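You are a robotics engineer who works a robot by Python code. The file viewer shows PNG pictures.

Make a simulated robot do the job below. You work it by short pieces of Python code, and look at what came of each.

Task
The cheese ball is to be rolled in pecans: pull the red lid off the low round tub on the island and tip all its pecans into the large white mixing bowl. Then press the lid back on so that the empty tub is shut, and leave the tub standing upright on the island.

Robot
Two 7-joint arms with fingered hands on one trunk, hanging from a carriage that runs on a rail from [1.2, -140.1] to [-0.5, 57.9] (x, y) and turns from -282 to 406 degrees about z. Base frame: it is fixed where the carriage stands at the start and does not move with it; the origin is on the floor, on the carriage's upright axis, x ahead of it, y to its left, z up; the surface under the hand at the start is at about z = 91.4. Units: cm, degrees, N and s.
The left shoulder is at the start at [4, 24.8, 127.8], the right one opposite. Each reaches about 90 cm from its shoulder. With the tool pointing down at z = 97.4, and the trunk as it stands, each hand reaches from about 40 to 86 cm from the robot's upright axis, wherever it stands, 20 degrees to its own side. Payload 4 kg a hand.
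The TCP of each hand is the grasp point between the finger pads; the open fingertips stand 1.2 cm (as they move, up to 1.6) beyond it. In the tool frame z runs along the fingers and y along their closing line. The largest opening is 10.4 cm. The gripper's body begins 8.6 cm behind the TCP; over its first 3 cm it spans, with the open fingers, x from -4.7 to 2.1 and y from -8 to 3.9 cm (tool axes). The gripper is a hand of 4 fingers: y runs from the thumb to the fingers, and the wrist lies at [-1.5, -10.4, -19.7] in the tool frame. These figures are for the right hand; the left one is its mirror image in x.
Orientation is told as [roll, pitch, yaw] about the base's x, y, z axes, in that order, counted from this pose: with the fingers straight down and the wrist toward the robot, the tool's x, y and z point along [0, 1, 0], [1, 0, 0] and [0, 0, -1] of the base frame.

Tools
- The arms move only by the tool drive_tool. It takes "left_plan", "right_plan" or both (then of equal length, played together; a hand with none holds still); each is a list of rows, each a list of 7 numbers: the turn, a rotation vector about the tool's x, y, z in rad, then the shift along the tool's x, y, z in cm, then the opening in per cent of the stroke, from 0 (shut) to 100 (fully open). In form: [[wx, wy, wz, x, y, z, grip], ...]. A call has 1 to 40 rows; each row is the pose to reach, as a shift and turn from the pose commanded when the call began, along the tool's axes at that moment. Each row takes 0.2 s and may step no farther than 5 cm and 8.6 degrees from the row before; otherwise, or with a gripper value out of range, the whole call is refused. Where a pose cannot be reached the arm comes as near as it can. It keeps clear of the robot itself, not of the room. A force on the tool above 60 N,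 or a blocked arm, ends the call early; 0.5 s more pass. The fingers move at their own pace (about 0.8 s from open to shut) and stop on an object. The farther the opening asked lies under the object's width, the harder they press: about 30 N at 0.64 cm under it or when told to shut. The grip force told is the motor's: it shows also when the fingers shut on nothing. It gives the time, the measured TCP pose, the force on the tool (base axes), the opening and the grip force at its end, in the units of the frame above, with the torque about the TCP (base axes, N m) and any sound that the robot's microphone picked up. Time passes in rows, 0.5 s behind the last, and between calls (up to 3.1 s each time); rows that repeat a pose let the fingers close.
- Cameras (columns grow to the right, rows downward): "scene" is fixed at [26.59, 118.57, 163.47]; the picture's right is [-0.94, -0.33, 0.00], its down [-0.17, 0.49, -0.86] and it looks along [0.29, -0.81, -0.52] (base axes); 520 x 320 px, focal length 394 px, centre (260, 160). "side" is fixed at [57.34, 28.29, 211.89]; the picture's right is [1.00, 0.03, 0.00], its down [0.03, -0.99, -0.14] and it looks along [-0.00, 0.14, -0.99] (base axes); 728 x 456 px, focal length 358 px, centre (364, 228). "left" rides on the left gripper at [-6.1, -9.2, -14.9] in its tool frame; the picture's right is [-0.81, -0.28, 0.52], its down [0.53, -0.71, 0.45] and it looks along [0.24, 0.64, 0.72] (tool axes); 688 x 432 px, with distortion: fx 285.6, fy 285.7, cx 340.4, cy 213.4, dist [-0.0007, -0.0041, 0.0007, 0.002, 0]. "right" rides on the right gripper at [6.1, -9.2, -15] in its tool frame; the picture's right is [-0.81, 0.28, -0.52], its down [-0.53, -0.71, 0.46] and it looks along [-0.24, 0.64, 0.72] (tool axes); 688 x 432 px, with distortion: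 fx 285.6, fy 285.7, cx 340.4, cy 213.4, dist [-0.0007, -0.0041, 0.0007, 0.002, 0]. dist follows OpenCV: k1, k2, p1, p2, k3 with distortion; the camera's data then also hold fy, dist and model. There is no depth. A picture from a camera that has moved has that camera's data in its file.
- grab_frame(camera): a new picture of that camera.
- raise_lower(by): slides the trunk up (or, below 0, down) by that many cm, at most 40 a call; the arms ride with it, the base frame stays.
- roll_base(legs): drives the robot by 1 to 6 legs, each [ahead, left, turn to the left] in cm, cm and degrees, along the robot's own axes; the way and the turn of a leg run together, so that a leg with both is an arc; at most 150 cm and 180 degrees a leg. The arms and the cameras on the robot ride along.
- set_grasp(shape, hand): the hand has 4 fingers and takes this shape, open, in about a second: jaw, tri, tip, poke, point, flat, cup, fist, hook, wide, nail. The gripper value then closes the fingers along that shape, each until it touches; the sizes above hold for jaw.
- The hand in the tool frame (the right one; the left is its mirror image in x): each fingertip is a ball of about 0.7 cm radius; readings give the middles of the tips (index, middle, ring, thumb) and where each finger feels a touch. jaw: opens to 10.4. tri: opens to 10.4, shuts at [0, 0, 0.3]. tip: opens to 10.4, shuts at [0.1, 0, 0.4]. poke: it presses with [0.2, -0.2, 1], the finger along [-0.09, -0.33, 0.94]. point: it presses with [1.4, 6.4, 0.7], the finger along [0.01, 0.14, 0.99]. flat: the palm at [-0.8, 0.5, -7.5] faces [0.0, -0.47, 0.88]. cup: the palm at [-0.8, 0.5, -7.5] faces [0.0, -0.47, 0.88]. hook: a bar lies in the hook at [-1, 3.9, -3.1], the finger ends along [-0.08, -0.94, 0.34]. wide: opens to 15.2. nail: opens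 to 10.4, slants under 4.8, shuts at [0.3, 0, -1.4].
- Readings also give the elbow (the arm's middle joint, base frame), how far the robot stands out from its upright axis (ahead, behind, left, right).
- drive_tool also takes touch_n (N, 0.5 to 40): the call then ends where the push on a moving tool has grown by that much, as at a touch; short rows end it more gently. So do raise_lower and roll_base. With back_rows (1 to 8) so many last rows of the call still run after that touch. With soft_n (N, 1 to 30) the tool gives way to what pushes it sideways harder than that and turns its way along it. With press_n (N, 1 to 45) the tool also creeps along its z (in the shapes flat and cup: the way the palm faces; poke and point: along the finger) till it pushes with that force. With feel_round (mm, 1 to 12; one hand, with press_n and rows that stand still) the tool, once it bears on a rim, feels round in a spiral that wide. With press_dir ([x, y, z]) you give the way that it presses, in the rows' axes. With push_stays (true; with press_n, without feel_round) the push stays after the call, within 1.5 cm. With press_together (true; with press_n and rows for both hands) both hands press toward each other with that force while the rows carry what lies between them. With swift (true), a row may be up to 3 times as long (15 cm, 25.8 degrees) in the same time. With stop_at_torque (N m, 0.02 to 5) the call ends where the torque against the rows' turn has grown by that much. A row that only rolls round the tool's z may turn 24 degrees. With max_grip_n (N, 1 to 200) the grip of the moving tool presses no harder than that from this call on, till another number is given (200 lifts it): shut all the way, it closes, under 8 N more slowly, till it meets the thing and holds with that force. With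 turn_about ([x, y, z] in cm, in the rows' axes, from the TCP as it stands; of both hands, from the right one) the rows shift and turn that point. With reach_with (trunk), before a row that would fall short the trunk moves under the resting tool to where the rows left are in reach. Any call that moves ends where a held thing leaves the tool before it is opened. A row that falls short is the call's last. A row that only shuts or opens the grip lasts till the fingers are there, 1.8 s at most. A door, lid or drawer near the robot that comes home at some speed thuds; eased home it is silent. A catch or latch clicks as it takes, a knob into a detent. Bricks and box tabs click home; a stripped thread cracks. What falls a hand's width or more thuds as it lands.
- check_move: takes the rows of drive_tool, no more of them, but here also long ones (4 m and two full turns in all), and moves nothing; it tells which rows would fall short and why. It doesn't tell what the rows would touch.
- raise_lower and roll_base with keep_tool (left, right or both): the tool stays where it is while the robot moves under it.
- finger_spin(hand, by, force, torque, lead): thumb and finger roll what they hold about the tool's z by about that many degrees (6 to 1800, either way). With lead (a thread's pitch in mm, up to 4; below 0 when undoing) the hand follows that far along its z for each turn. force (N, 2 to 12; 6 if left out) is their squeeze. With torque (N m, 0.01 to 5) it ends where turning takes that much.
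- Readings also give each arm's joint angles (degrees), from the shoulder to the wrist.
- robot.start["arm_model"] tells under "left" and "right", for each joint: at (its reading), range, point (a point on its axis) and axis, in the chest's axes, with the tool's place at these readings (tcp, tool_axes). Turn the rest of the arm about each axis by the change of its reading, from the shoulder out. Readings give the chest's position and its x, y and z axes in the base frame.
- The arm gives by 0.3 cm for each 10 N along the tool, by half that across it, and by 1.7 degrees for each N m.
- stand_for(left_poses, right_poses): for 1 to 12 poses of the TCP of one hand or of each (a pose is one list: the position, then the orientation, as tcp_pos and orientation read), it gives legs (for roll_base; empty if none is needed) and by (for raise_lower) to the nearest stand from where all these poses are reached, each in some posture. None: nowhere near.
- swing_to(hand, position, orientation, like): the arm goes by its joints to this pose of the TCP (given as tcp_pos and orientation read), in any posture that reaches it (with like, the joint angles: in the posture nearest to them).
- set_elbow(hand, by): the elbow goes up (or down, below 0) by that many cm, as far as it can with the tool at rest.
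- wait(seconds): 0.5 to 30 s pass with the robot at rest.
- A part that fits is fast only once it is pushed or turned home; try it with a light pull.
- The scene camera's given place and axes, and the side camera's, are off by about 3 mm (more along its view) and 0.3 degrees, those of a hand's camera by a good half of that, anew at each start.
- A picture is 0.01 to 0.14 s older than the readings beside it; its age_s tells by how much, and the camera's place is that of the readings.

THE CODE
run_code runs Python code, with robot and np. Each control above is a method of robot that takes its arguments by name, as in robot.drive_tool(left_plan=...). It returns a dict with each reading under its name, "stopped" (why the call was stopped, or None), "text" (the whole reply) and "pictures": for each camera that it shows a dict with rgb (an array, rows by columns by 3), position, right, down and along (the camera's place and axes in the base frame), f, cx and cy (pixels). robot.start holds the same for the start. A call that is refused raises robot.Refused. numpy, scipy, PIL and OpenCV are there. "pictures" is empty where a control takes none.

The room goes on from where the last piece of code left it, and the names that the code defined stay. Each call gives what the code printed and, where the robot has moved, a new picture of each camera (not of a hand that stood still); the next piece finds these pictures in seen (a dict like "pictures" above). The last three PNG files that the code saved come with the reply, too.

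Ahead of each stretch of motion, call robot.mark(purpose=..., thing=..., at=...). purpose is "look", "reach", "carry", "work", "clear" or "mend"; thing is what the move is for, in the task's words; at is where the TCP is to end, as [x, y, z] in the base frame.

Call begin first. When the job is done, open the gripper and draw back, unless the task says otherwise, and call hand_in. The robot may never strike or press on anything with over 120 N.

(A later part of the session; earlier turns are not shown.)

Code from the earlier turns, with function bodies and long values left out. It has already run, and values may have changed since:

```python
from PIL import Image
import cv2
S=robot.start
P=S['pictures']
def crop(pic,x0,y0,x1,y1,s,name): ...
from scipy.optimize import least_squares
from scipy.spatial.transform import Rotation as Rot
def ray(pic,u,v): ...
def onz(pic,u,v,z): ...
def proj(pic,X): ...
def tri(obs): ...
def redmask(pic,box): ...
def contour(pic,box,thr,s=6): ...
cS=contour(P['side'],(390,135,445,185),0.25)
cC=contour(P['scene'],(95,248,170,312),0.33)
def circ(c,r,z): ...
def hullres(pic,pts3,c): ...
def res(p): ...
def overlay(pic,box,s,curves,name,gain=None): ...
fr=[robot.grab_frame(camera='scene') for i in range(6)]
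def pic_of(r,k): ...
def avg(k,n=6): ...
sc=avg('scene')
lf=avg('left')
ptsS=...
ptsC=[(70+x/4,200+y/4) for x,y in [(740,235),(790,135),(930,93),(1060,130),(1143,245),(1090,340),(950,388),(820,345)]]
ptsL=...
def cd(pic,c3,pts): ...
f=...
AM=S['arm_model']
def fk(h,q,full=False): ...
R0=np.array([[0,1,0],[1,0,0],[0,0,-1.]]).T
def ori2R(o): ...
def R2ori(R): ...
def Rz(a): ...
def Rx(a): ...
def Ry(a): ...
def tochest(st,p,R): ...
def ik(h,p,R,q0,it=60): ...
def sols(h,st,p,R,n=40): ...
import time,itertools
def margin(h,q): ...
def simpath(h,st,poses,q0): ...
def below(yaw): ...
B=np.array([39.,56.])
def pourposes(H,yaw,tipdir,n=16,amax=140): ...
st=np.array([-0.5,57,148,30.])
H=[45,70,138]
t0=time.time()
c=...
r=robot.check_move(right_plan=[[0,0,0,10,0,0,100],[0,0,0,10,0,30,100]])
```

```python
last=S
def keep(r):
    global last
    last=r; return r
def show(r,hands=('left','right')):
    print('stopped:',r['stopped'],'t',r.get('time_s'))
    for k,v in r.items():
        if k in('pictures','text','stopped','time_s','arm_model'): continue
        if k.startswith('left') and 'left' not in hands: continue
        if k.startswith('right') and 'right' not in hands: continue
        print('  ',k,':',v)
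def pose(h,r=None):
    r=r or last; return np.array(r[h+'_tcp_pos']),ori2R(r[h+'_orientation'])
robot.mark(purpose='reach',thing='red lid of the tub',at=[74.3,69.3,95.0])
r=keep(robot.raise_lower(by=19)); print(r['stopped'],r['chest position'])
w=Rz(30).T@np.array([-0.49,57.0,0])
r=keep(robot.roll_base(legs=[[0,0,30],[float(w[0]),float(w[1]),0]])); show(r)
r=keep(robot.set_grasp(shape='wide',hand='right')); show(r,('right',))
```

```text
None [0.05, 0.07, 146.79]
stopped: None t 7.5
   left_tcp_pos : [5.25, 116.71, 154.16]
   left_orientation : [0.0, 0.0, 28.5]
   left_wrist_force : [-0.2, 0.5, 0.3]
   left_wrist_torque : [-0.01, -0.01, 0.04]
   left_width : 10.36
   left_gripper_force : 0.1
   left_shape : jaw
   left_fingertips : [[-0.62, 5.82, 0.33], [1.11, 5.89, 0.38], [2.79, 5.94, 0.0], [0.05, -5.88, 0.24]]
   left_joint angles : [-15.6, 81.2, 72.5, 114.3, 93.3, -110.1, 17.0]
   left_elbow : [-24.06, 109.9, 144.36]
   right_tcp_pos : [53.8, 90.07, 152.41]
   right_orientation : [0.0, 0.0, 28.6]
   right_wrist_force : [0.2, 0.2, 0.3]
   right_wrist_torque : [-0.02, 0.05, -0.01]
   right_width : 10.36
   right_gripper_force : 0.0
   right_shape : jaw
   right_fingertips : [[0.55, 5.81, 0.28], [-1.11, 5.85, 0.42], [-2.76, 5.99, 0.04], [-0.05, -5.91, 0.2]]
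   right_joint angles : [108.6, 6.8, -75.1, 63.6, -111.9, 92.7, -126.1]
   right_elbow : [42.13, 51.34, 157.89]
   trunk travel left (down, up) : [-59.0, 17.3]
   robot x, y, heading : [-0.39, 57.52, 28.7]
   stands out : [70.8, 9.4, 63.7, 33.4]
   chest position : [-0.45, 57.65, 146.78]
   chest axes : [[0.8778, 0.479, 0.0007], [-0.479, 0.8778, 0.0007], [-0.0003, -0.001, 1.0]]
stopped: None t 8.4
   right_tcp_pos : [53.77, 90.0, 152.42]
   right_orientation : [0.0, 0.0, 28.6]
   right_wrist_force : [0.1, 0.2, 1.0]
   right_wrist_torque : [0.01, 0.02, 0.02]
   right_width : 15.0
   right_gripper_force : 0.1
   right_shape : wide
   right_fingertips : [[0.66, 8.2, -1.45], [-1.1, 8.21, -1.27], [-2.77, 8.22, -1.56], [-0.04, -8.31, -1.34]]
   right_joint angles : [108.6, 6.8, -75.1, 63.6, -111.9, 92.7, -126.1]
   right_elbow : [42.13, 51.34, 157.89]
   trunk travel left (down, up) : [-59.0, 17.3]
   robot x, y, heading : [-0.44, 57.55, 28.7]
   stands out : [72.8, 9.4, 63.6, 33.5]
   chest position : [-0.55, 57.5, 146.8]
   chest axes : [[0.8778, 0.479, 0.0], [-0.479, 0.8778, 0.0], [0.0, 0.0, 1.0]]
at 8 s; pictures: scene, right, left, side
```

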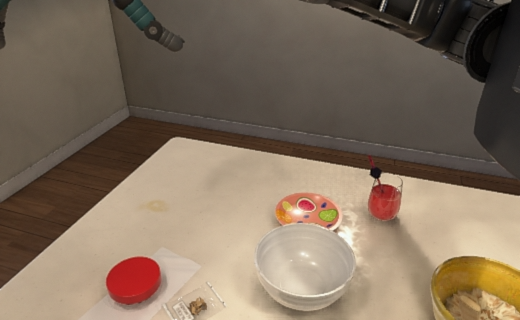

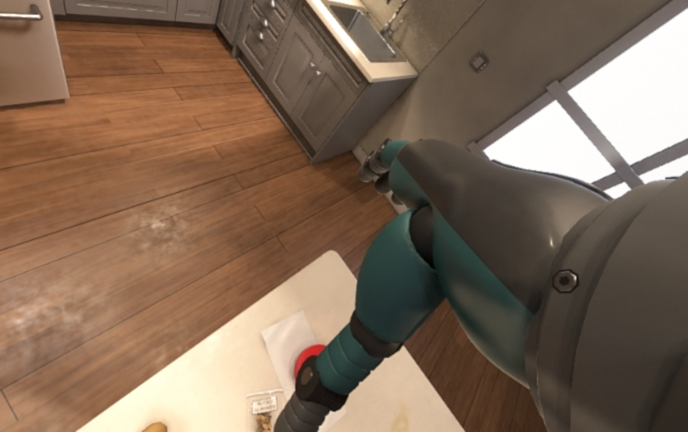

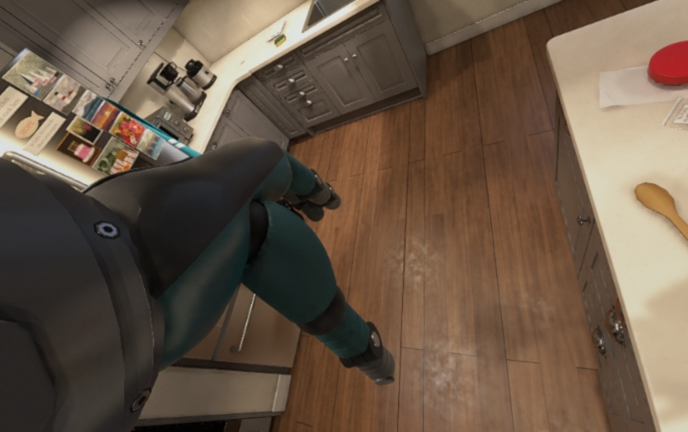

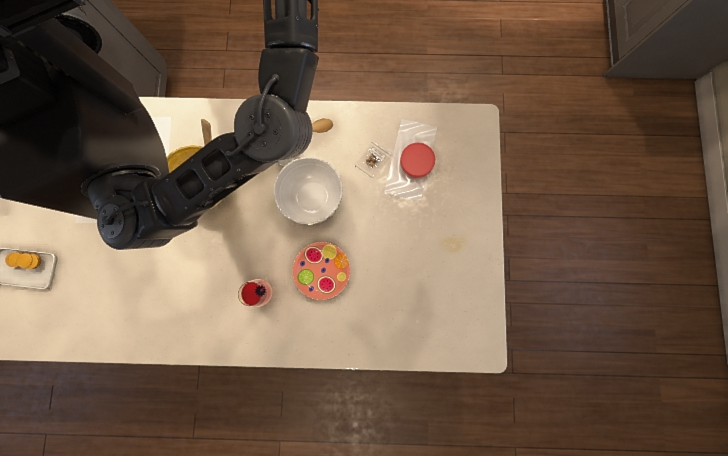

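```python
from scipy.interpolate import CubicSpline
from scipy.spatial.transform import Slerp
CMD={'left':pose('left'),'right':pose('right')}
def rows_from(P0,poses,grips):
    p0,Q0=P0; out=[]
    for (p,R),g in zip(poses,grips):
        out.append([float(x) for x in np.r_[Rot.from_matrix(Q0.T@R).as_rotvec(),Q0.T@(np.array(p)-p0),g]])
    return out
def ease(n,r=0.25):
    t=(np.arange(n)+0.5)/n; v=np.minimum(1,np.minimum(t,1-t)/r+0.08); s=np.cumsum(v); return s/s[-1]
def path(P0,vias,R1=None,vmax=4.2,wmax=7.0,n=None):
    pts=np.array([P0[0]]+[np.array(v,float) for v in vias]); R1=P0[1] if R1 is None else R1
    d=np.r_[0,np.cumsum(np.linalg.norm(np.diff(pts,axis=0),axis=1)+1e-6)]
    cs=CubicSpline(d/d[-1],pts,bc_type='natural') if len(pts)>2 else (lambda s:pts[0]+(pts[1]-pts[0])*s)
    sl=Slerp([0,1],Rot.from_matrix([P0[1],R1]))
    for m in ([n] if n else range(1,41)):
        ss=np.clip(ease(m),0,1); ps=[(cs(s),sl(s).as_matrix()) for s in ss]; al=[P0]+ps
        if n or all(np.linalg.norm(a[0]-b[0])<=vmax and np.degrees(Rot.from_matrix(a[1].T@b[1]).magnitude())<=wmax for a,b in zip(al,al[1:])): return ps
    raise Exception('too long')
def drive(h,poses,g,**kw):
    gs=g if hasattr(g,'__len__') else [g]*len(poses)
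    r=keep(robot.drive_tool(**{h+'_plan':rows_from(CMD[h],poses,gs)},**kw))
    CMD[h]=poses[-1] if r['stopped'] is None else pose(h)
    return r
def check(h,poses,g=100):
    return robot.check_move(**{h+'_plan':rows_from(CMD[h],poses,[g]*len(poses))})['text']
RL=Rz(30)@R0
C=np.array([74.1,69.1])
# tub centre at tool x=-0.5
tc=C+0.5*RL[:2,0]
ps=path(CMD['right'],[[68,76,128],np.r_[tc,103]],RL)
print(len(ps),check('right',ps+[(np.r_[tc,94.0],RL)]))
st=np.array([-0.5,57.55,146.8,28.7])
o=simpath('right',st,ps+[(np.r_[tc,94.0],RL)],last['right_joint angles'])
for x in o[::3]+o[-1:]: print(x[0].round(),round(x[1],2),x[2].round())
```

```text
18 every row is in reach
right fingertips at the last pose, as now bent (base frame): [[80.6, 74.1, 95.4], [81.5, 72.6, 95.3], [82.3, 71.1, 95.5], [66.7, 65.3, 95.4]]
[ 108.    8.  -75.   65. -112.   92. -126.] 0.01 [ 43.  51. 158.]
[ 102.   18.  -77.   74. -114.   88. -126.] 0.0 [ 45.  46. 154.]
[  93.   30.  -80.   82. -118.   79. -128.] 0.0 [ 47.  40. 149.]
[  85.   37.  -83.   82. -122.   68. -131.] 0.0 [ 47.  36. 145.]
[  76.   38.  -86.   76. -126.   54. -133.] 0.0 [ 47.  35. 140.]
[  68.   35.  -88.   65. -128.   42. -135.] 0.0 [ 46.  36. 136.]
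[  60.   23.  -90.   41. -125.   28. -143.] 0.01 [ 43.  42. 131.]
[  60.   23.  -90.   41. -125.   28. -143.] 0.01 [ 43.  42. 131.]
at 8 s; pictures: scene, side
```

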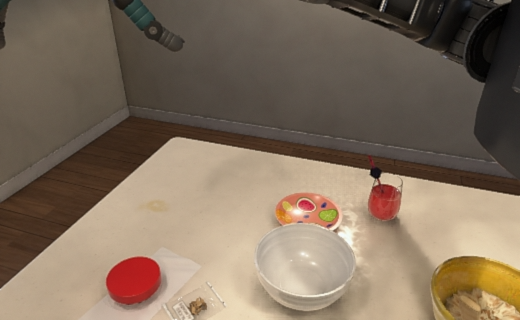

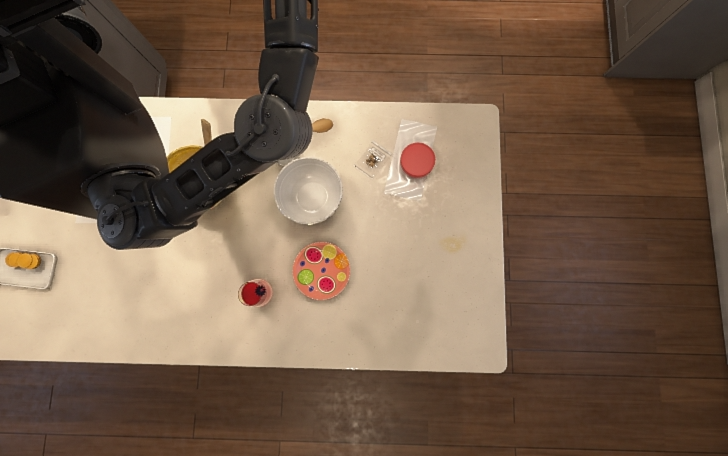

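```python
robot.mark(purpose='reach',thing='red lid of the tub',at=[float(tc[0]),float(tc[1]),94.6])
r=drive('right',ps,np.linspace(100,88,len(ps))); show(r,('right',))
```

```text
stopped: None t 13.3
   right_tcp_pos : [73.83, 69.62, 103.11]
   right_orientation : [0.0, 0.0, 29.8]
   right_wrist_force : [1.0, -1.1, -0.2]
   right_wrist_torque : [-0.01, 0.01, 0.0]
   right_width : 13.38
   right_gripper_force : 0.1
   right_shape : wide
   right_fingertips : [[0.63, 7.31, -0.58], [-1.11, 7.39, -0.56], [-2.65, 7.47, -0.95], [0.02, -7.49, -0.73]]
   right_joint angles : [66.8, 33.2, -89.5, 60.2, -127.5, 39.3, -136.2]
   right_elbow : [45.32, 36.95, 135.33]
   right joints allow a turn about the tool's z of : [70.0, -10.0]
   trunk travel left (down, up) : [-59.0, 17.3]
   robot x, y, heading : [-0.59, 57.69, 28.4]
   stands out : [79.9, 9.4, 63.6, 46.7]
   chest position : [-0.56, 57.5, 146.8]
   chest axes : [[0.8778, 0.479, 0.0], [-0.479, 0.8778, 0.0], [0.0, 0.0, 1.0]]
at 13 s; pictures: scene, right, side
```

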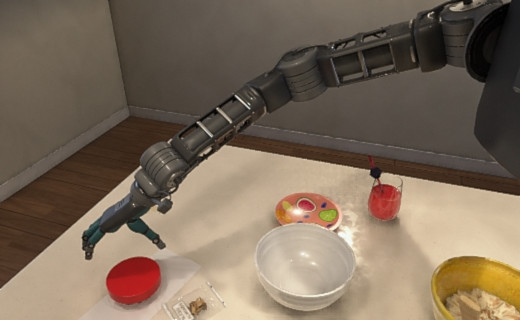

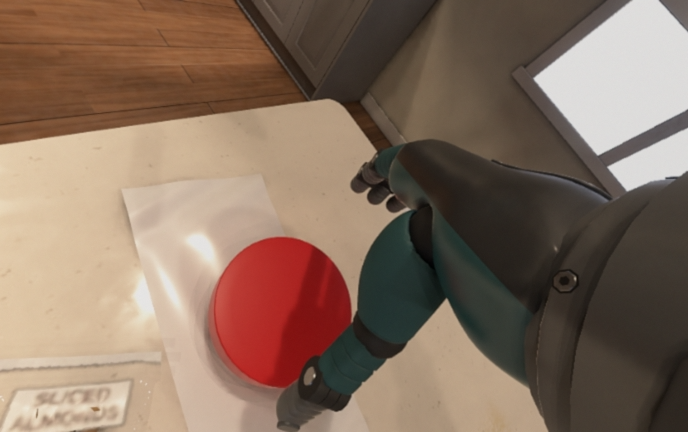

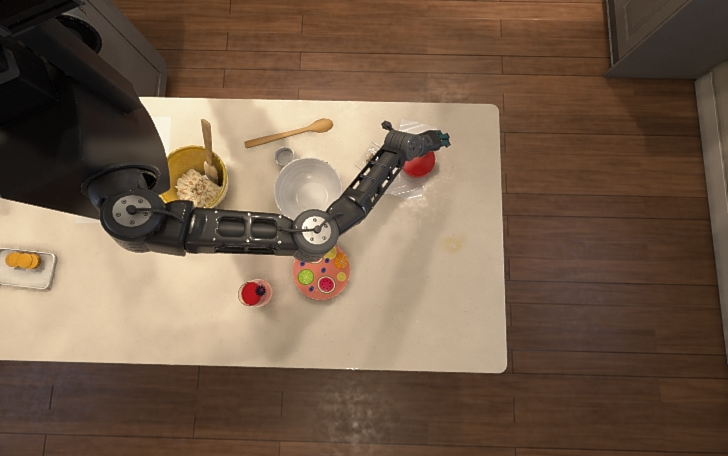

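```python
rh=avg('right'); sc=avg('scene')
c=contour(rh,(200,225,365,400),0.3,s=4)
# drop the part hidden by the thumb
sel=~((c[:,0]>283)&(c[:,1]>315))
cR=c[sel]
def res2(p,fixtop=None):
    pts=np.r_[circ(p[:2],p[2],p[3]),circ(p[:2],p[2],p[4])]
    return np.r_[hullres(rh,pts,cR[::12]),0.7*hullres(P['side'],pts,cS[::12]),0.7*hullres(P['scene'],pts,cC[::12])]
f=least_squares(res2,[74.2,69.2,5.7,95.8,93.4],diff_step=1e-4,loss='soft_l1',f_scale=0.5); print(f.x,np.std(f.fun))
for zt in (95.4,95.8,96.2,96.6):
    g=least_squares(lambda p:hullres(rh,np.r_[circ(p[:2],p[2],zt),circ(p[:2],p[2],p[3])],cR[::12]),[74.2,69.2,5.7,93.4],diff_step=1e-4,loss='soft_l1',f_scale=0.5); print(zt,g.x,np.std(g.fun))
p=f.x
overlay(rh,(185,220,375,420),5,[(circ(p[:2],p[2],p[3]),(255,255,0)),(circ(p[:2],p[2],p[4]),(0,255,255)),(circ(p[:2],5.4,91.5),(0,255,0))],'a.png')
overlay(rh,(190,290,310,420),8,[],'b.png',gain=(70,1.8))
def tips(h,r=None):
    r=r or last; p,R=pose(h,r); return p+np.array(r[h+'_fingertips'])@R.T
T=tips('right'); print(T)
overlay(sc,(60,200,200,320),8,[(T,(0,255,0))],'c.png')
print(proj(rh,T))
```

```text
[74.03 69.24  6.06 94.91 93.83] 0.6192332453992242
95.4 [73.76 69.26  5.94 94.61] 0.22996047636426742
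95.8 [73.57 69.28  5.84 95.02] 0.22996041064521422
96.2 [73.38 69.31  5.73 95.44] 0.22996220780480386
96.6 [40.52 64.13  9.93 89.81] 0.0
[[ 79.86  73.8  103.69]
 [ 80.79  72.33 103.67]
 [ 81.63  71.03 104.06]
 [ 67.32  65.92 103.84]]
[[360.68 185.59]
 [378.08 197.28]
 [396.23 204.75]
 [296.87 406.94]]
at 13 s; pictures: a.png, b.png, c.png
```

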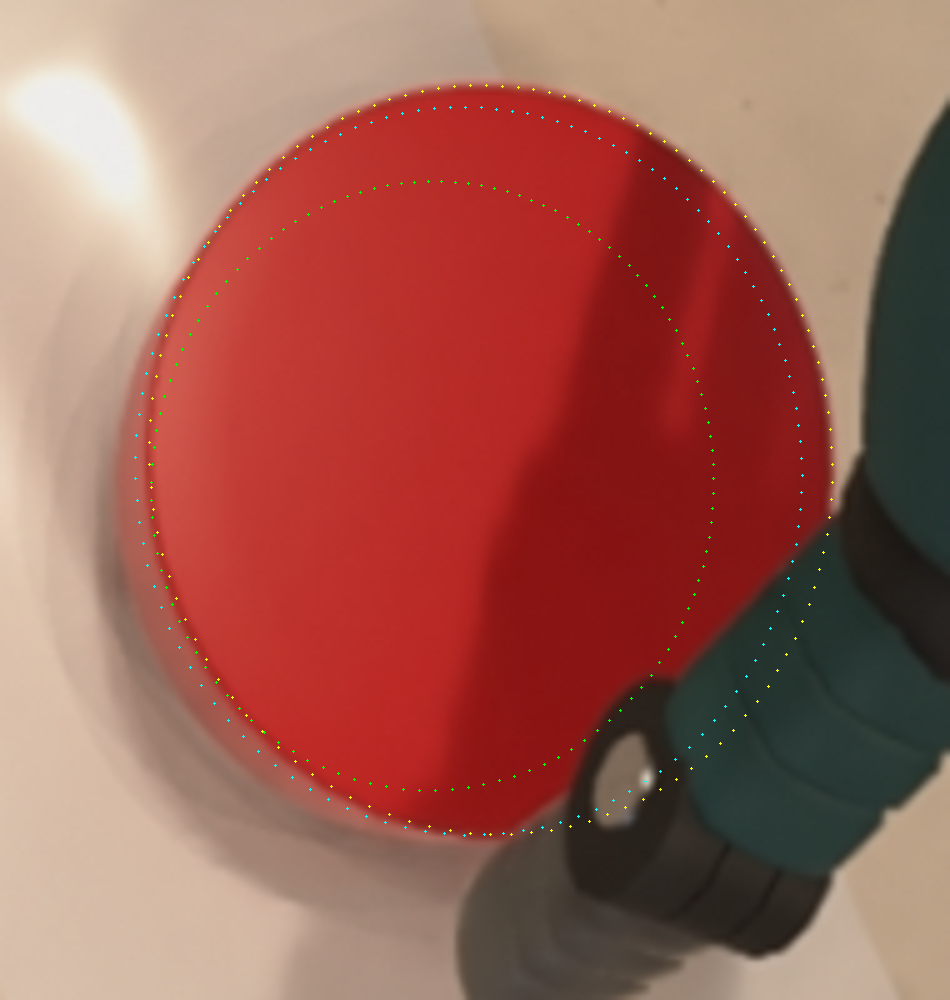

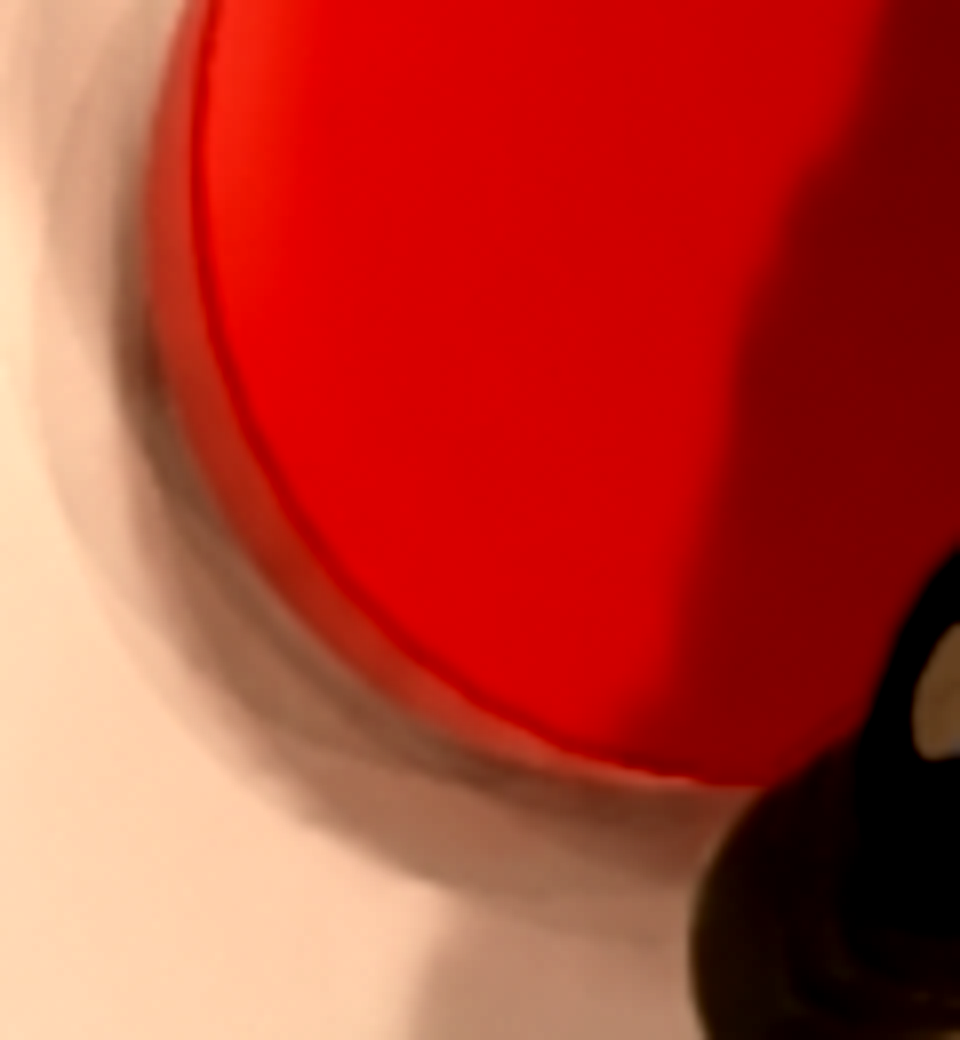

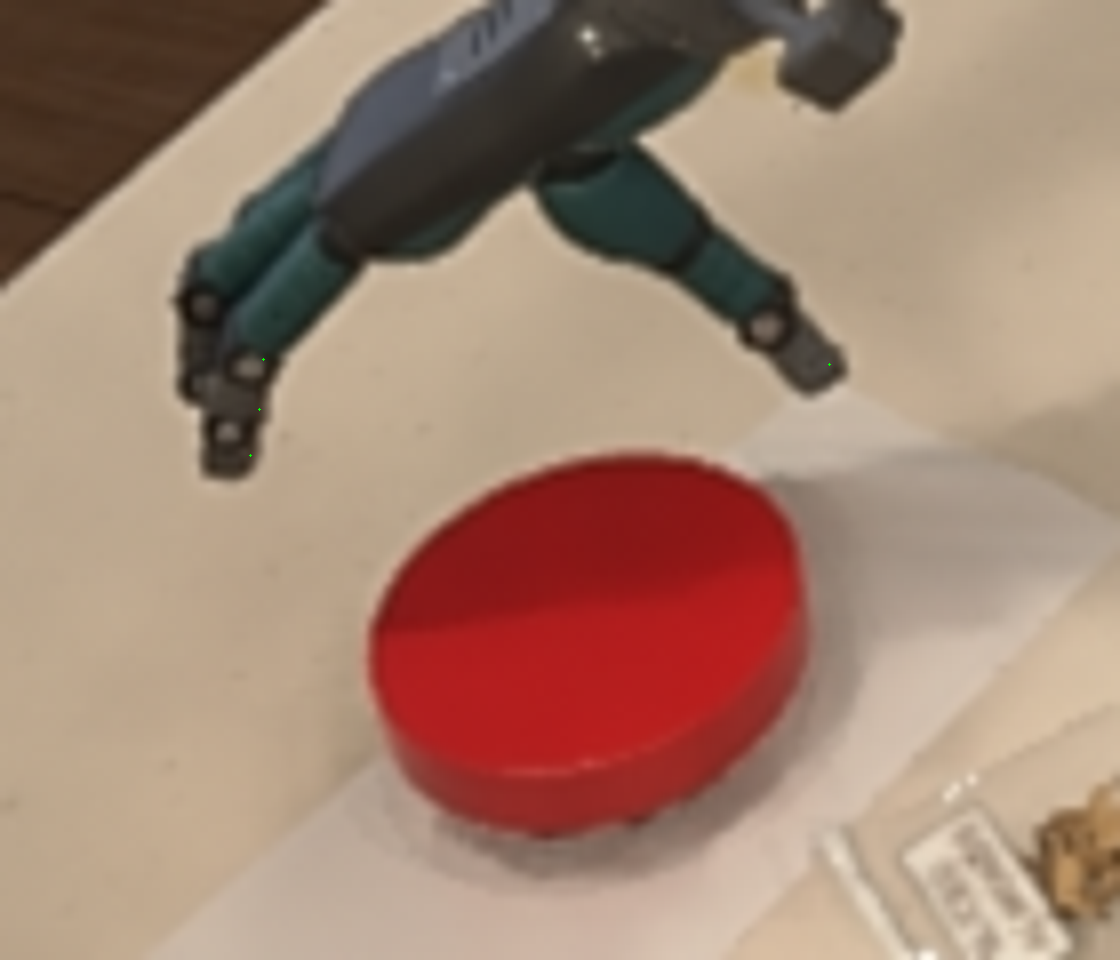

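```python
# top-edge points of the lid in this hand picture (higher threshold leaves the skirt out)
c=contour(rh,(200,225,365,400),0.36,s=4); cR1=c[~((c[:,0]>283)&(c[:,1]>315))]; rh1=rh
C=np.array([73.6,69.25]); tc=C+0.5*RL[:2,0]
ps=path(CMD['right'],[np.r_[tc,95.6]],RL,vmax=2.0)
r=drive('right',ps,88); show(r,('right',))
rh=avg('right'); sc=avg('scene')
overlay(sc,(60,230,200,320),8,[(tips('right'),(0,255,0))],'c.png')
overlay(rh,(220,130,450,432),4,[(tips('right'),(0,255,0)),(circ(C,5.8,96.0),(255,255,0)),(circ(C,5.8,93.6),(0,255,255))],'a.png')
```

```text
stopped: None t 14.8
   right_tcp_pos : [73.14, 69.58, 95.66]
   right_orientation : [0.0, 0.1, 30.1]
   right_wrist_force : [-0.2, -0.1, -0.2]
   right_wrist_torque : [-0.03, -0.01, -0.01]
   right_width : 13.38
   right_gripper_force : 0.1
   right_shape : wide
   right_fingertips : [[0.63, 7.31, -0.58], [-1.11, 7.39, -0.56], [-2.65, 7.47, -0.95], [-0.02, -7.57, -0.72]]
   right_joint angles : [61.0, 26.3, -90.7, 47.7, -127.8, 30.7, -138.0]
   right_elbow : [43.66, 40.09, 132.05]
   right joints allow a turn about the tool's z of : [60.0, -10.0]
   trunk travel left (down, up) : [-59.0, 17.3]
   robot x, y, heading : [-0.59, 57.69, 28.4]
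   stands out : [79.3, 9.4, 63.6, 42.9]
   chest position : [-0.56, 57.51, 146.8]
   chest axes : [[0.8778, 0.479, 0.0], [-0.479, 0.8778, 0.0001], [0.0, -0.0001, 1.0]]
at 15 s; pictures: scene, right, side, c.png, a.png
```

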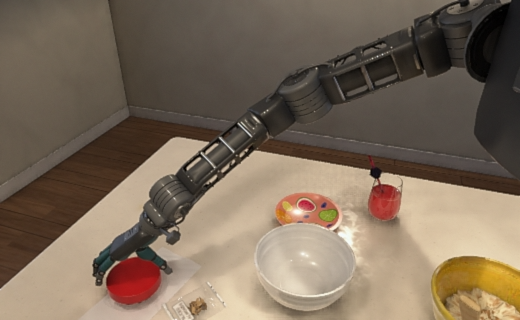

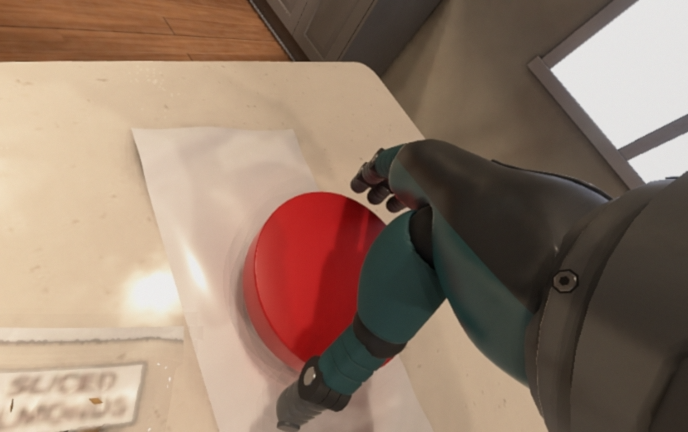

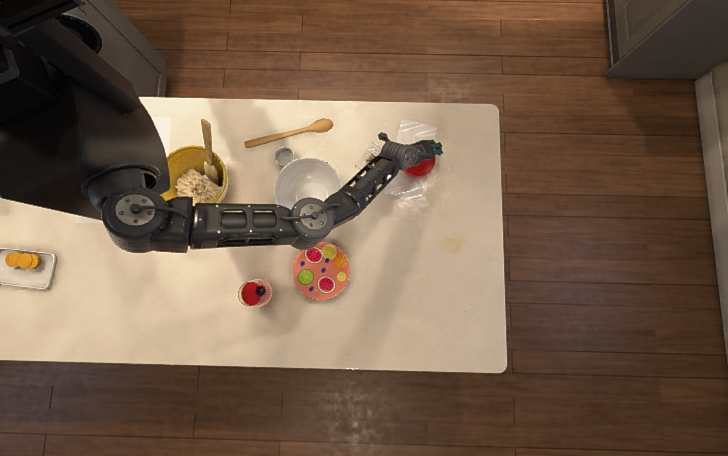

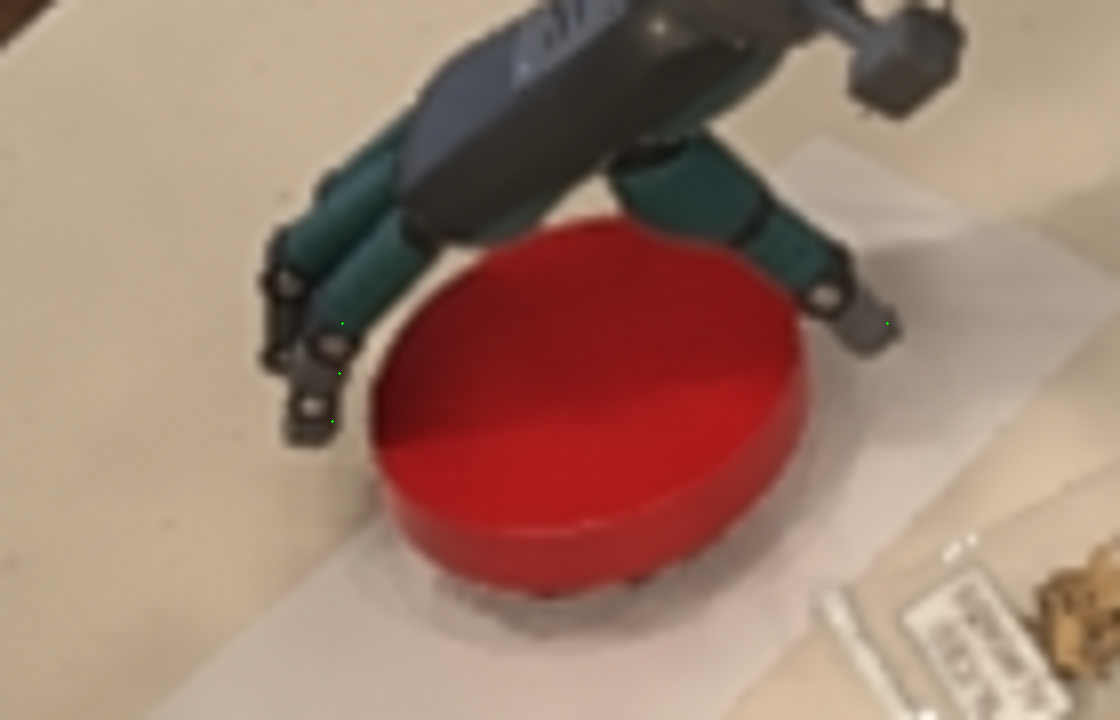

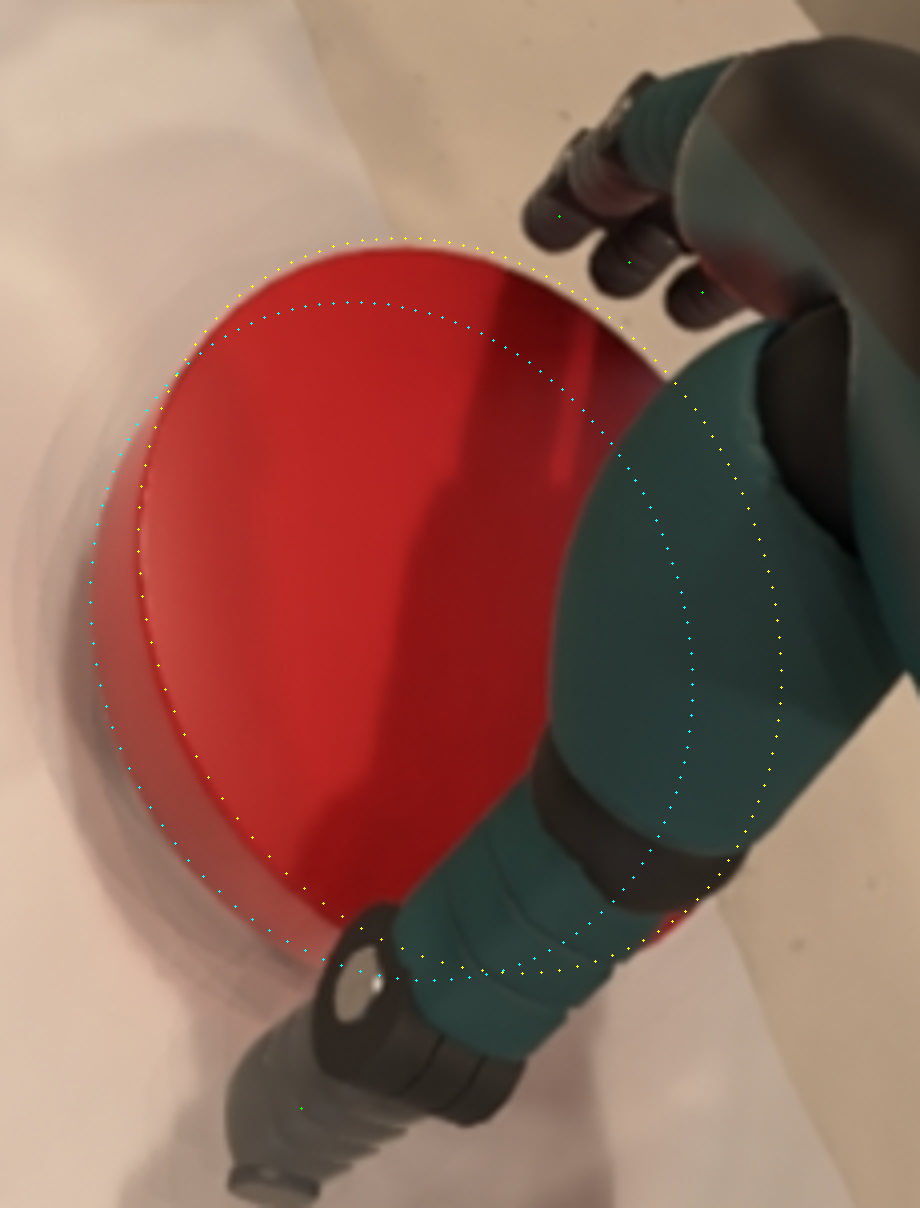

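```python
from scipy.ndimage import map_coordinates
def edgepts(pic,c3,okf,w=5):
    im=pic['rgb'].astype(float); red=(im[...,0]-im[...,1])/(im[...,0]+im[...,1]+1)
    q=proj(pic,c3); out=[]
    for i in range(len(q)):
        if not okf(q[i]): continue
        t=q[(i+1)%len(q)]-q[i-1]; n=np.array([t[1],-t[0]])/np.linalg.norm(t)
        if n@(q[i]-q.mean(0))<0: n=-n
        s=np.arange(-w,w+.01,0.1); pp=q[i]+s[:,None]*n
        v=map_coordinates(im[...,1],[pp[:,1]-.5,pp[:,0]-.5],order=3); g=np.gradient(v)
        out.append(pp[np.argmax(g)])
    return np.array(out)
c3=circ([73.5,69.2],5.8,95.9)
e1=edgepts(rh1,c3,lambda q:not(q[0]>280 and q[1]>315))
e2=edgepts(rh,c3,lambda q:(q[0]<383 and q[1]<225) or (q[0]<298 and q[1]<358))
e2=np.r_[e2,[[220+690/4,130+910/4],[220+657/4,130+941/4]]]
th=np.linspace(0,2*np.pi,360,endpoint=False)
f=least_squares(lambda p:np.r_[cd(rh1,circ(p[:2],p[2],p[3]),e1),cd(rh,circ(p[:2],p[2],p[3]),e2)],[73.5,69.2,5.8,95.9],diff_step=1e-4,loss='soft_l1',f_scale=0.4)
print(f.x,np.std(f.fun)); LID=f.x
th=np.linspace(0,2*np.pi,120,endpoint=False)
p,R=pose('right'); print('lid top centre in tool',R.T@(np.r_[LID[:2],LID[3]]-p))
overlay(rh,(220,130,450,432),4,[(circ(LID[:2],LID[2],LID[3]),(255,255,0)),(circ(LID[:2],LID[2],LID[3]-2.4),(0,255,255)),(circ(LID[:2],5.45,91.5),(0,255,0))],'a.png',gain=(40,1.4))
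# table height from bag corners seen in both hand pictures
print(tri([(rh1,122.5,188),(rh,131.5,128.5)]),tri([(rh1,262,176),(rh,293,129.5)]),tri([(rh1,161,352),(rh,183,327)]))
```

```text
[73.62 69.21  5.86 95.73] 0.9281623302616807
lid top centre in tool [-0.56  0.23 -0.07]
(array([68.44, 85.85, 90.96]), [array([0.7, 0.1]), array([-0.9, -0.2])]) (array([80.47, 82.33, 92.21]), [array([-0.,  0.]), array([0., 0.])]) (array([64.99, 71.77, 92.67]), [array([0.7, 0.5]), array([-1. , -0.6])])
at 15 s; pictures: a.png
```

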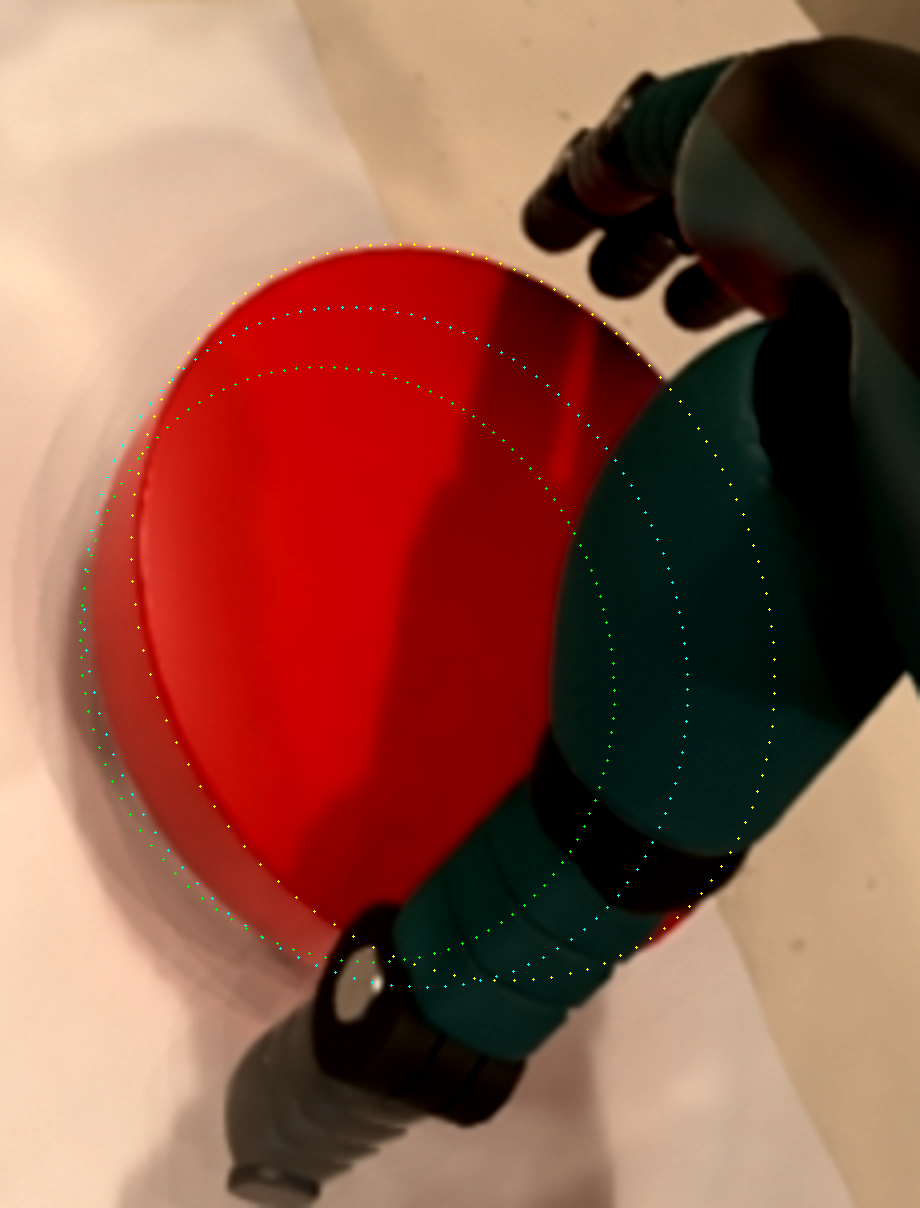

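```python
p0=CMD['right'][0]; p1=p0+np.array([0.17,0.08,-0.65])
ps=[((p0+p1)/2,RL),(p1,RL),(p1,RL),(p1,RL),(p1,RL),(p1,RL),(p1,RL)]
r=drive('right',ps,[86,83,78,74,70,0,0]); show(r,('right',))
rh=avg('right'); sc=avg('scene')
overlay(sc,(60,230,200,320),8,[(tips('right'),(0,255,0))],'c.png')
overlay(rh,(220,130,450,432),4,[(tips('right'),(0,255,0)),(circ(LID[:2],LID[2],LID[3]),(255,255,0))],'a.png')
```

```text
stopped: None t 16.6
   right_tcp_pos : [73.58, 69.69, 95.13]
   right_orientation : [0.0, 0.0, 30.1]
   right_wrist_force : [0.9, 0.3, 0.7]
   right_mean force : [0.1, -0.33, 1.11]
   right_wrist_torque : [0.01, -0.11, -0.04]
   right_width : 11.98
   right_gripper_force : 30.2
   right_shape : wide
   right_fingertips : [[0.66, 6.4, -0.21], [-1.19, 6.55, -0.18], [-2.59, 6.27, -0.17], [0.0, -5.98, -0.03]]
   right_touch : [[0.67, 6.02, -0.63], [-1.02, 6.21, -0.16], [-2.59, 5.77, -0.35], [-0.11, -5.55, -0.36]]
   right_joint angles : [60.7, 25.1, -90.7, 45.2, -126.7, 29.7, -139.6]
   right_elbow : [43.64, 40.88, 131.96]
   right joints allow a turn about the tool's z of : [50.0, 0.0]
   trunk travel left (down, up) : [-59.0, 17.3]
   robot x, y, heading : [-0.59, 57.69, 28.4]
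   stands out : [78.9, 9.4, 63.6, 42.2]
   chest position : [-0.54, 57.51, 146.8]
   chest axes : [[0.8778, 0.479, 0.0002], [-0.479, 0.8778, 0.0], [-0.0002, -0.0001, 1.0]]
at 17 s; pictures: scene, right, side, c.png, a.png
```

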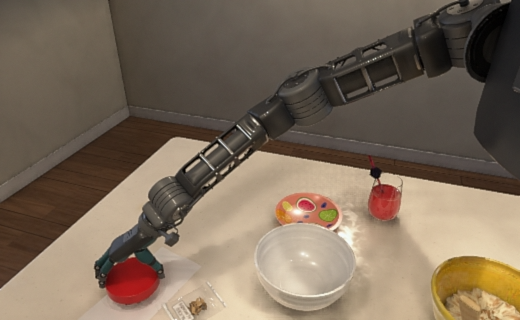

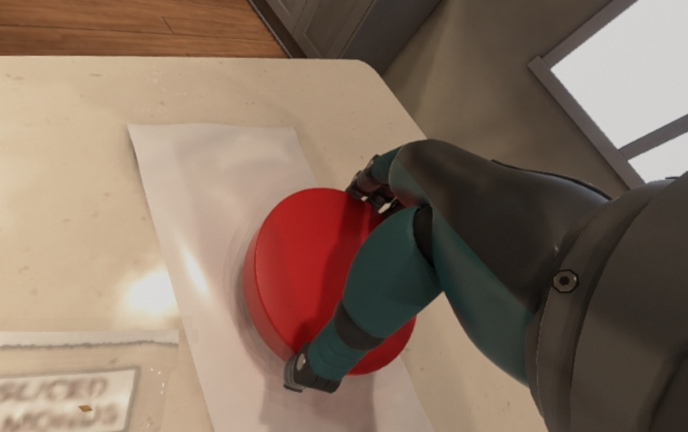

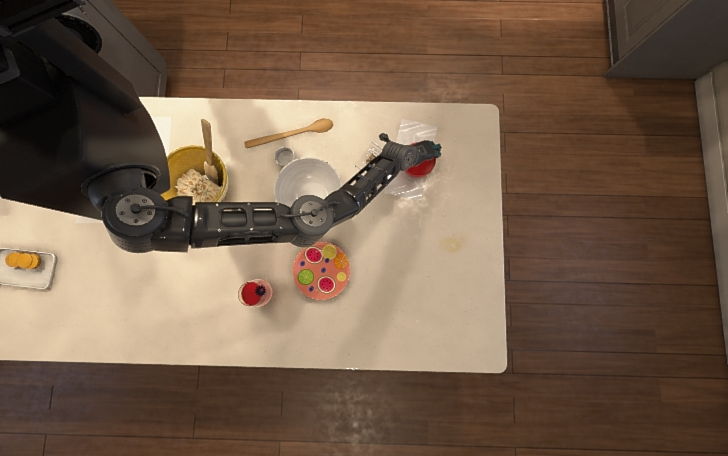

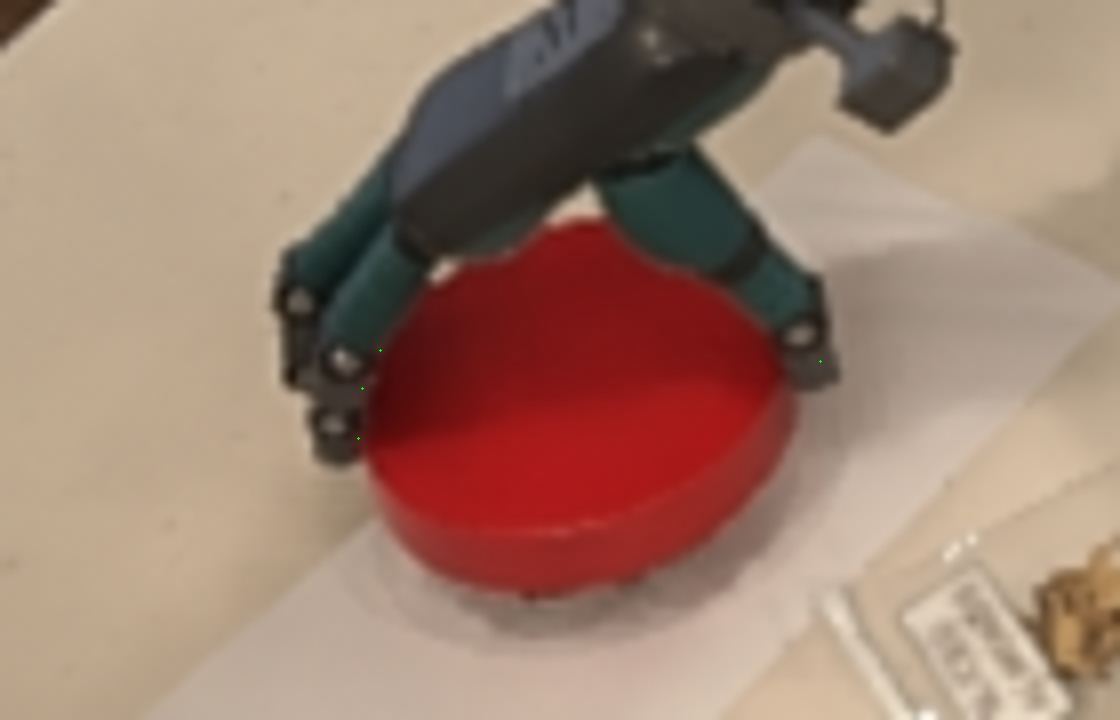

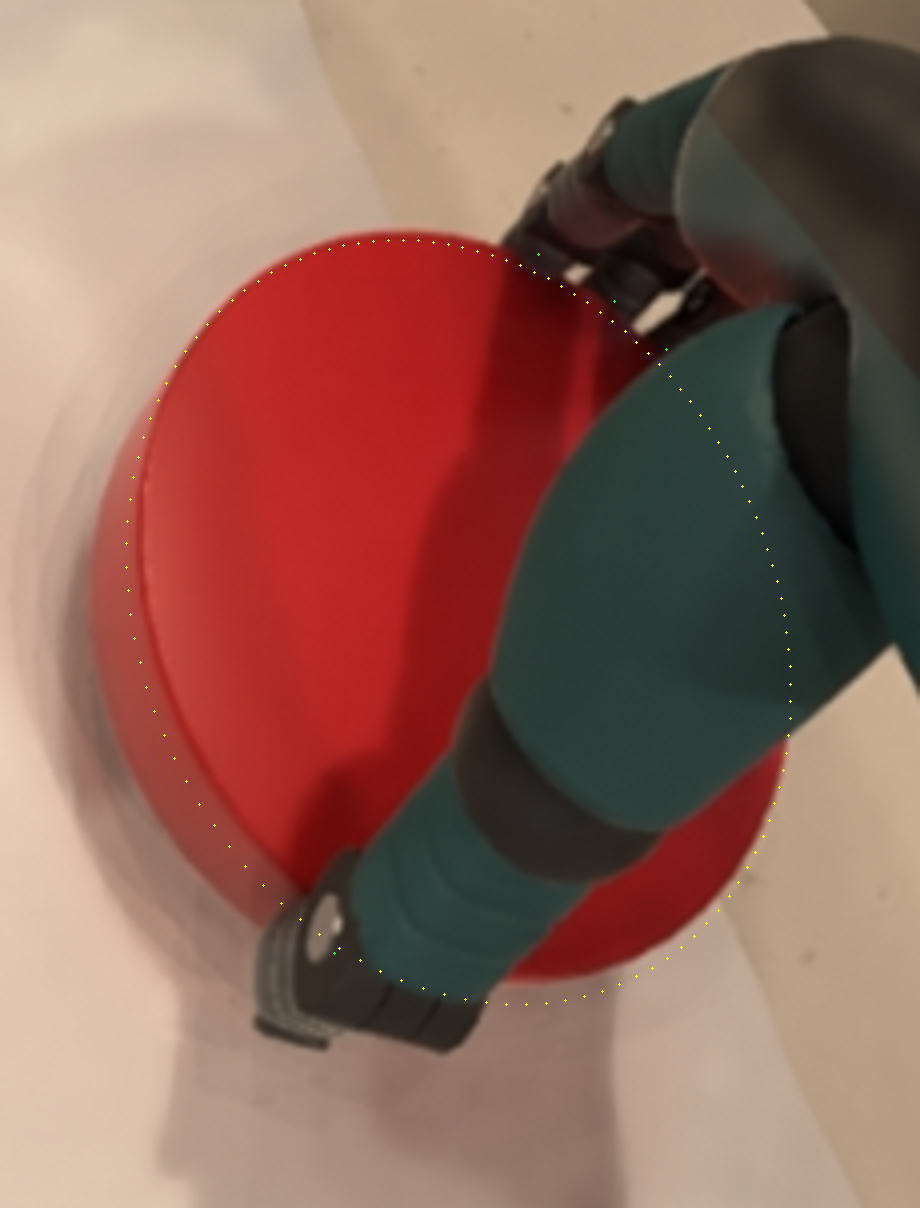

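```python
GRIP_R=pose('right'); rh_grip=rh
st=np.array([-0.55,57.5,146.8,28.6])
B=np.array([39.0,55.8])
def sm(x): x=np.clip(x,0,1); return x*x*(3-2*x)
def pourposes(H,yaw,tipdir,n=26,amax=140):
    d=np.array([np.cos(np.radians(tipdir)),np.sin(np.radians(tipdir)),0]); ax=np.cross([0,0,1],d)
    out=[]; lip0=d*5.5+[0,0,3.3]
    for t in np.linspace(0,1,n):
        s=sm(t/0.35); a=40*sm(t/0.7)*2 if t<0.35 else 40+(amax-40)*(t-0.35)/0.65
        Q=Rot.from_rotvec(ax*np.radians(a)).as_matrix()
        Lz=np.interp(a,[0,40,90,140],[115,114,106.5,103]); L=np.r_[B-d[:2]*3,Lz]
        L=(1-s)*(np.array(H)+lip0)+s*L
        out.append((L-Q@lip0,Q@below(yaw)))
    return out
t0=time.time()
H=[48,70,137]
for yaw in (-70,-55,-40,-25):
    ss=sols('left',st,H,below(yaw),20)
    c=[o for o in ss if o[0][5]<0 and o[1][2]>120]
    c=sorted(c,key=lambda o:o[1][2]); c=[c[0],c[-1]] if len(c)>1 else c
    for o in c:
        print('yaw',yaw,'q0',o[0].round(),o[1].round())
        for rel in (-45,-30,-15,0,20,60,90):
            rr=simpath('left',st,pourposes(H,yaw,yaw+rel),o[0])
            Q=np.array([x[0] for x in rr]); e=max(x[1] for x in rr); m=min(margin('left',q).min() for q in Q)
            if e<0.2 and m>6: print('    rel',rel,'marg',round(m),'maxstep',round(np.abs(np.diff(Q,axis=0)).max()),'travel',round(np.abs(np.diff(Q,axis=0)).sum()),'min|j6|',round(np.abs(Q[:,5]).min()),'qend',Q[-1].round(),'elbz',round(min(x[2][2] for x in rr)),'wrz',round(min(x[3][2] for x in rr)))
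print(time.time()-t0)
for yr in (30,50):
    ps=path(CMD['right'],[[72,69.5,112],[62,70,135],[48,70,144]],Rz(yr)@R0)
    o=simpath('right',st,ps,last['right_joint angles']); print(yr,o[-1][0].round(),o[-1][1],o[-1][2].round())
```

```text
yaw -70 q0 [  45.    7.  -71.   67. -161.  -71.   45.] [ 11.  93. 124.]
yaw -70 q0 [  55.    9.  -88.   67. -143.  -75.   36.] [ 14.  96. 128.]
    rel 20 marg 14 maxstep 9 travel 502 min|j6| 3 qend [  91.   -8. -116.   89.  -76.   56.   28.] elbz 124 wrz 104
    rel 60 marg 7 maxstep 28 travel 751 min|j6| 10 qend [   8.  -12.  -48.  102. -154.   91.   65.] elbz 114 wrz 102
    rel 90 marg 21 maxstep 14 travel 487 min|j6| 33 qend [ 10.   2. -66. 110.   0. -60. -42.] elbz 114 wrz 100
yaw -55 q0 [  40.    8.  -69.   73. -157.  -62.   29.] [  9.  93. 123.]
yaw -55 q0 [  51.   10.  -85.   73. -138.  -68.   19.] [ 12.  96. 127.]
    rel -15 marg 7 maxstep 9 travel 477 min|j6| 1 qend [ 105.  -16. -126.   96.  -90.   47.    1.] elbz 124 wrz 104
    rel 0 marg 19 maxstep 10 travel 429 min|j6| 3 qend [  64.   -3.  -94.   93. -116.   86.   13.] elbz 123 wrz 104
    rel 60 marg 25 maxstep 20 travel 595 min|j6| 22 qend [ 27.   2. -68. 104.  33. -75. -79.] elbz 115 wrz 102
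    rel 90 marg 13 maxstep 10 travel 433 min|j6| 45 qend [ -8. -10. -59. 107. -23. -59. -43.] elbz 114 wrz 100
yaw -40 q0 [  34.    7.  -65.   77. -154.  -55.   13.] [  8.  91. 121.]
yaw -40 q0 [  47.   10.  -82.   77. -132.  -62.    1.] [ 11.  95. 125.]
    rel -45 marg 7 maxstep 7 travel 414 min|j6| 1 qend [  99.   -8. -126.  104. -126.   44.  -16.] elbz 122 wrz 102
    rel -30 marg 19 maxstep 9 travel 378 min|j6| 2 qend [  64.    1.  -97.  101. -135.   83.  -19.] elbz 122 wrz 103
    rel 20 marg 20 maxstep 34 travel 718 min|j6| 15 qend [  49.   -3.  -81.   93.   55.  -90. -124.] elbz 117 wrz 104
    rel 60 marg 9 maxstep 12 travel 505 min|j6| 37 qend [ -0. -14. -53. 105.   3. -81. -88.] elbz 114 wrz 102
yaw -25 q0 [  42.    9.  -78.   79. -127.  -60.  -17.] [ 10.  94. 123.]
    rel -15 marg 10 maxstep 36 travel 741 min|j6| 14 qend [  58.   -5.  -92.   95.   48.  -95. -162.] elbz 118 wrz 104
    rel 0 marg 8 maxstep 29 travel 703 min|j6| 19 qend [  35.  -10.  -72.   92.   30. -107. -153.] elbz 116 wrz 104
9.390422344207764
30 [ 101.   46.  -74.  119. -106.   95. -111.] 0.010668329937656377 [ 46.  31. 153.]
50 [ 101.   51.  -74.  118.  -99.   83. -132.] 0.0101340517676006 [ 46.  28. 152.]
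at 17 s; pictures: none, as the robot has not moved
```

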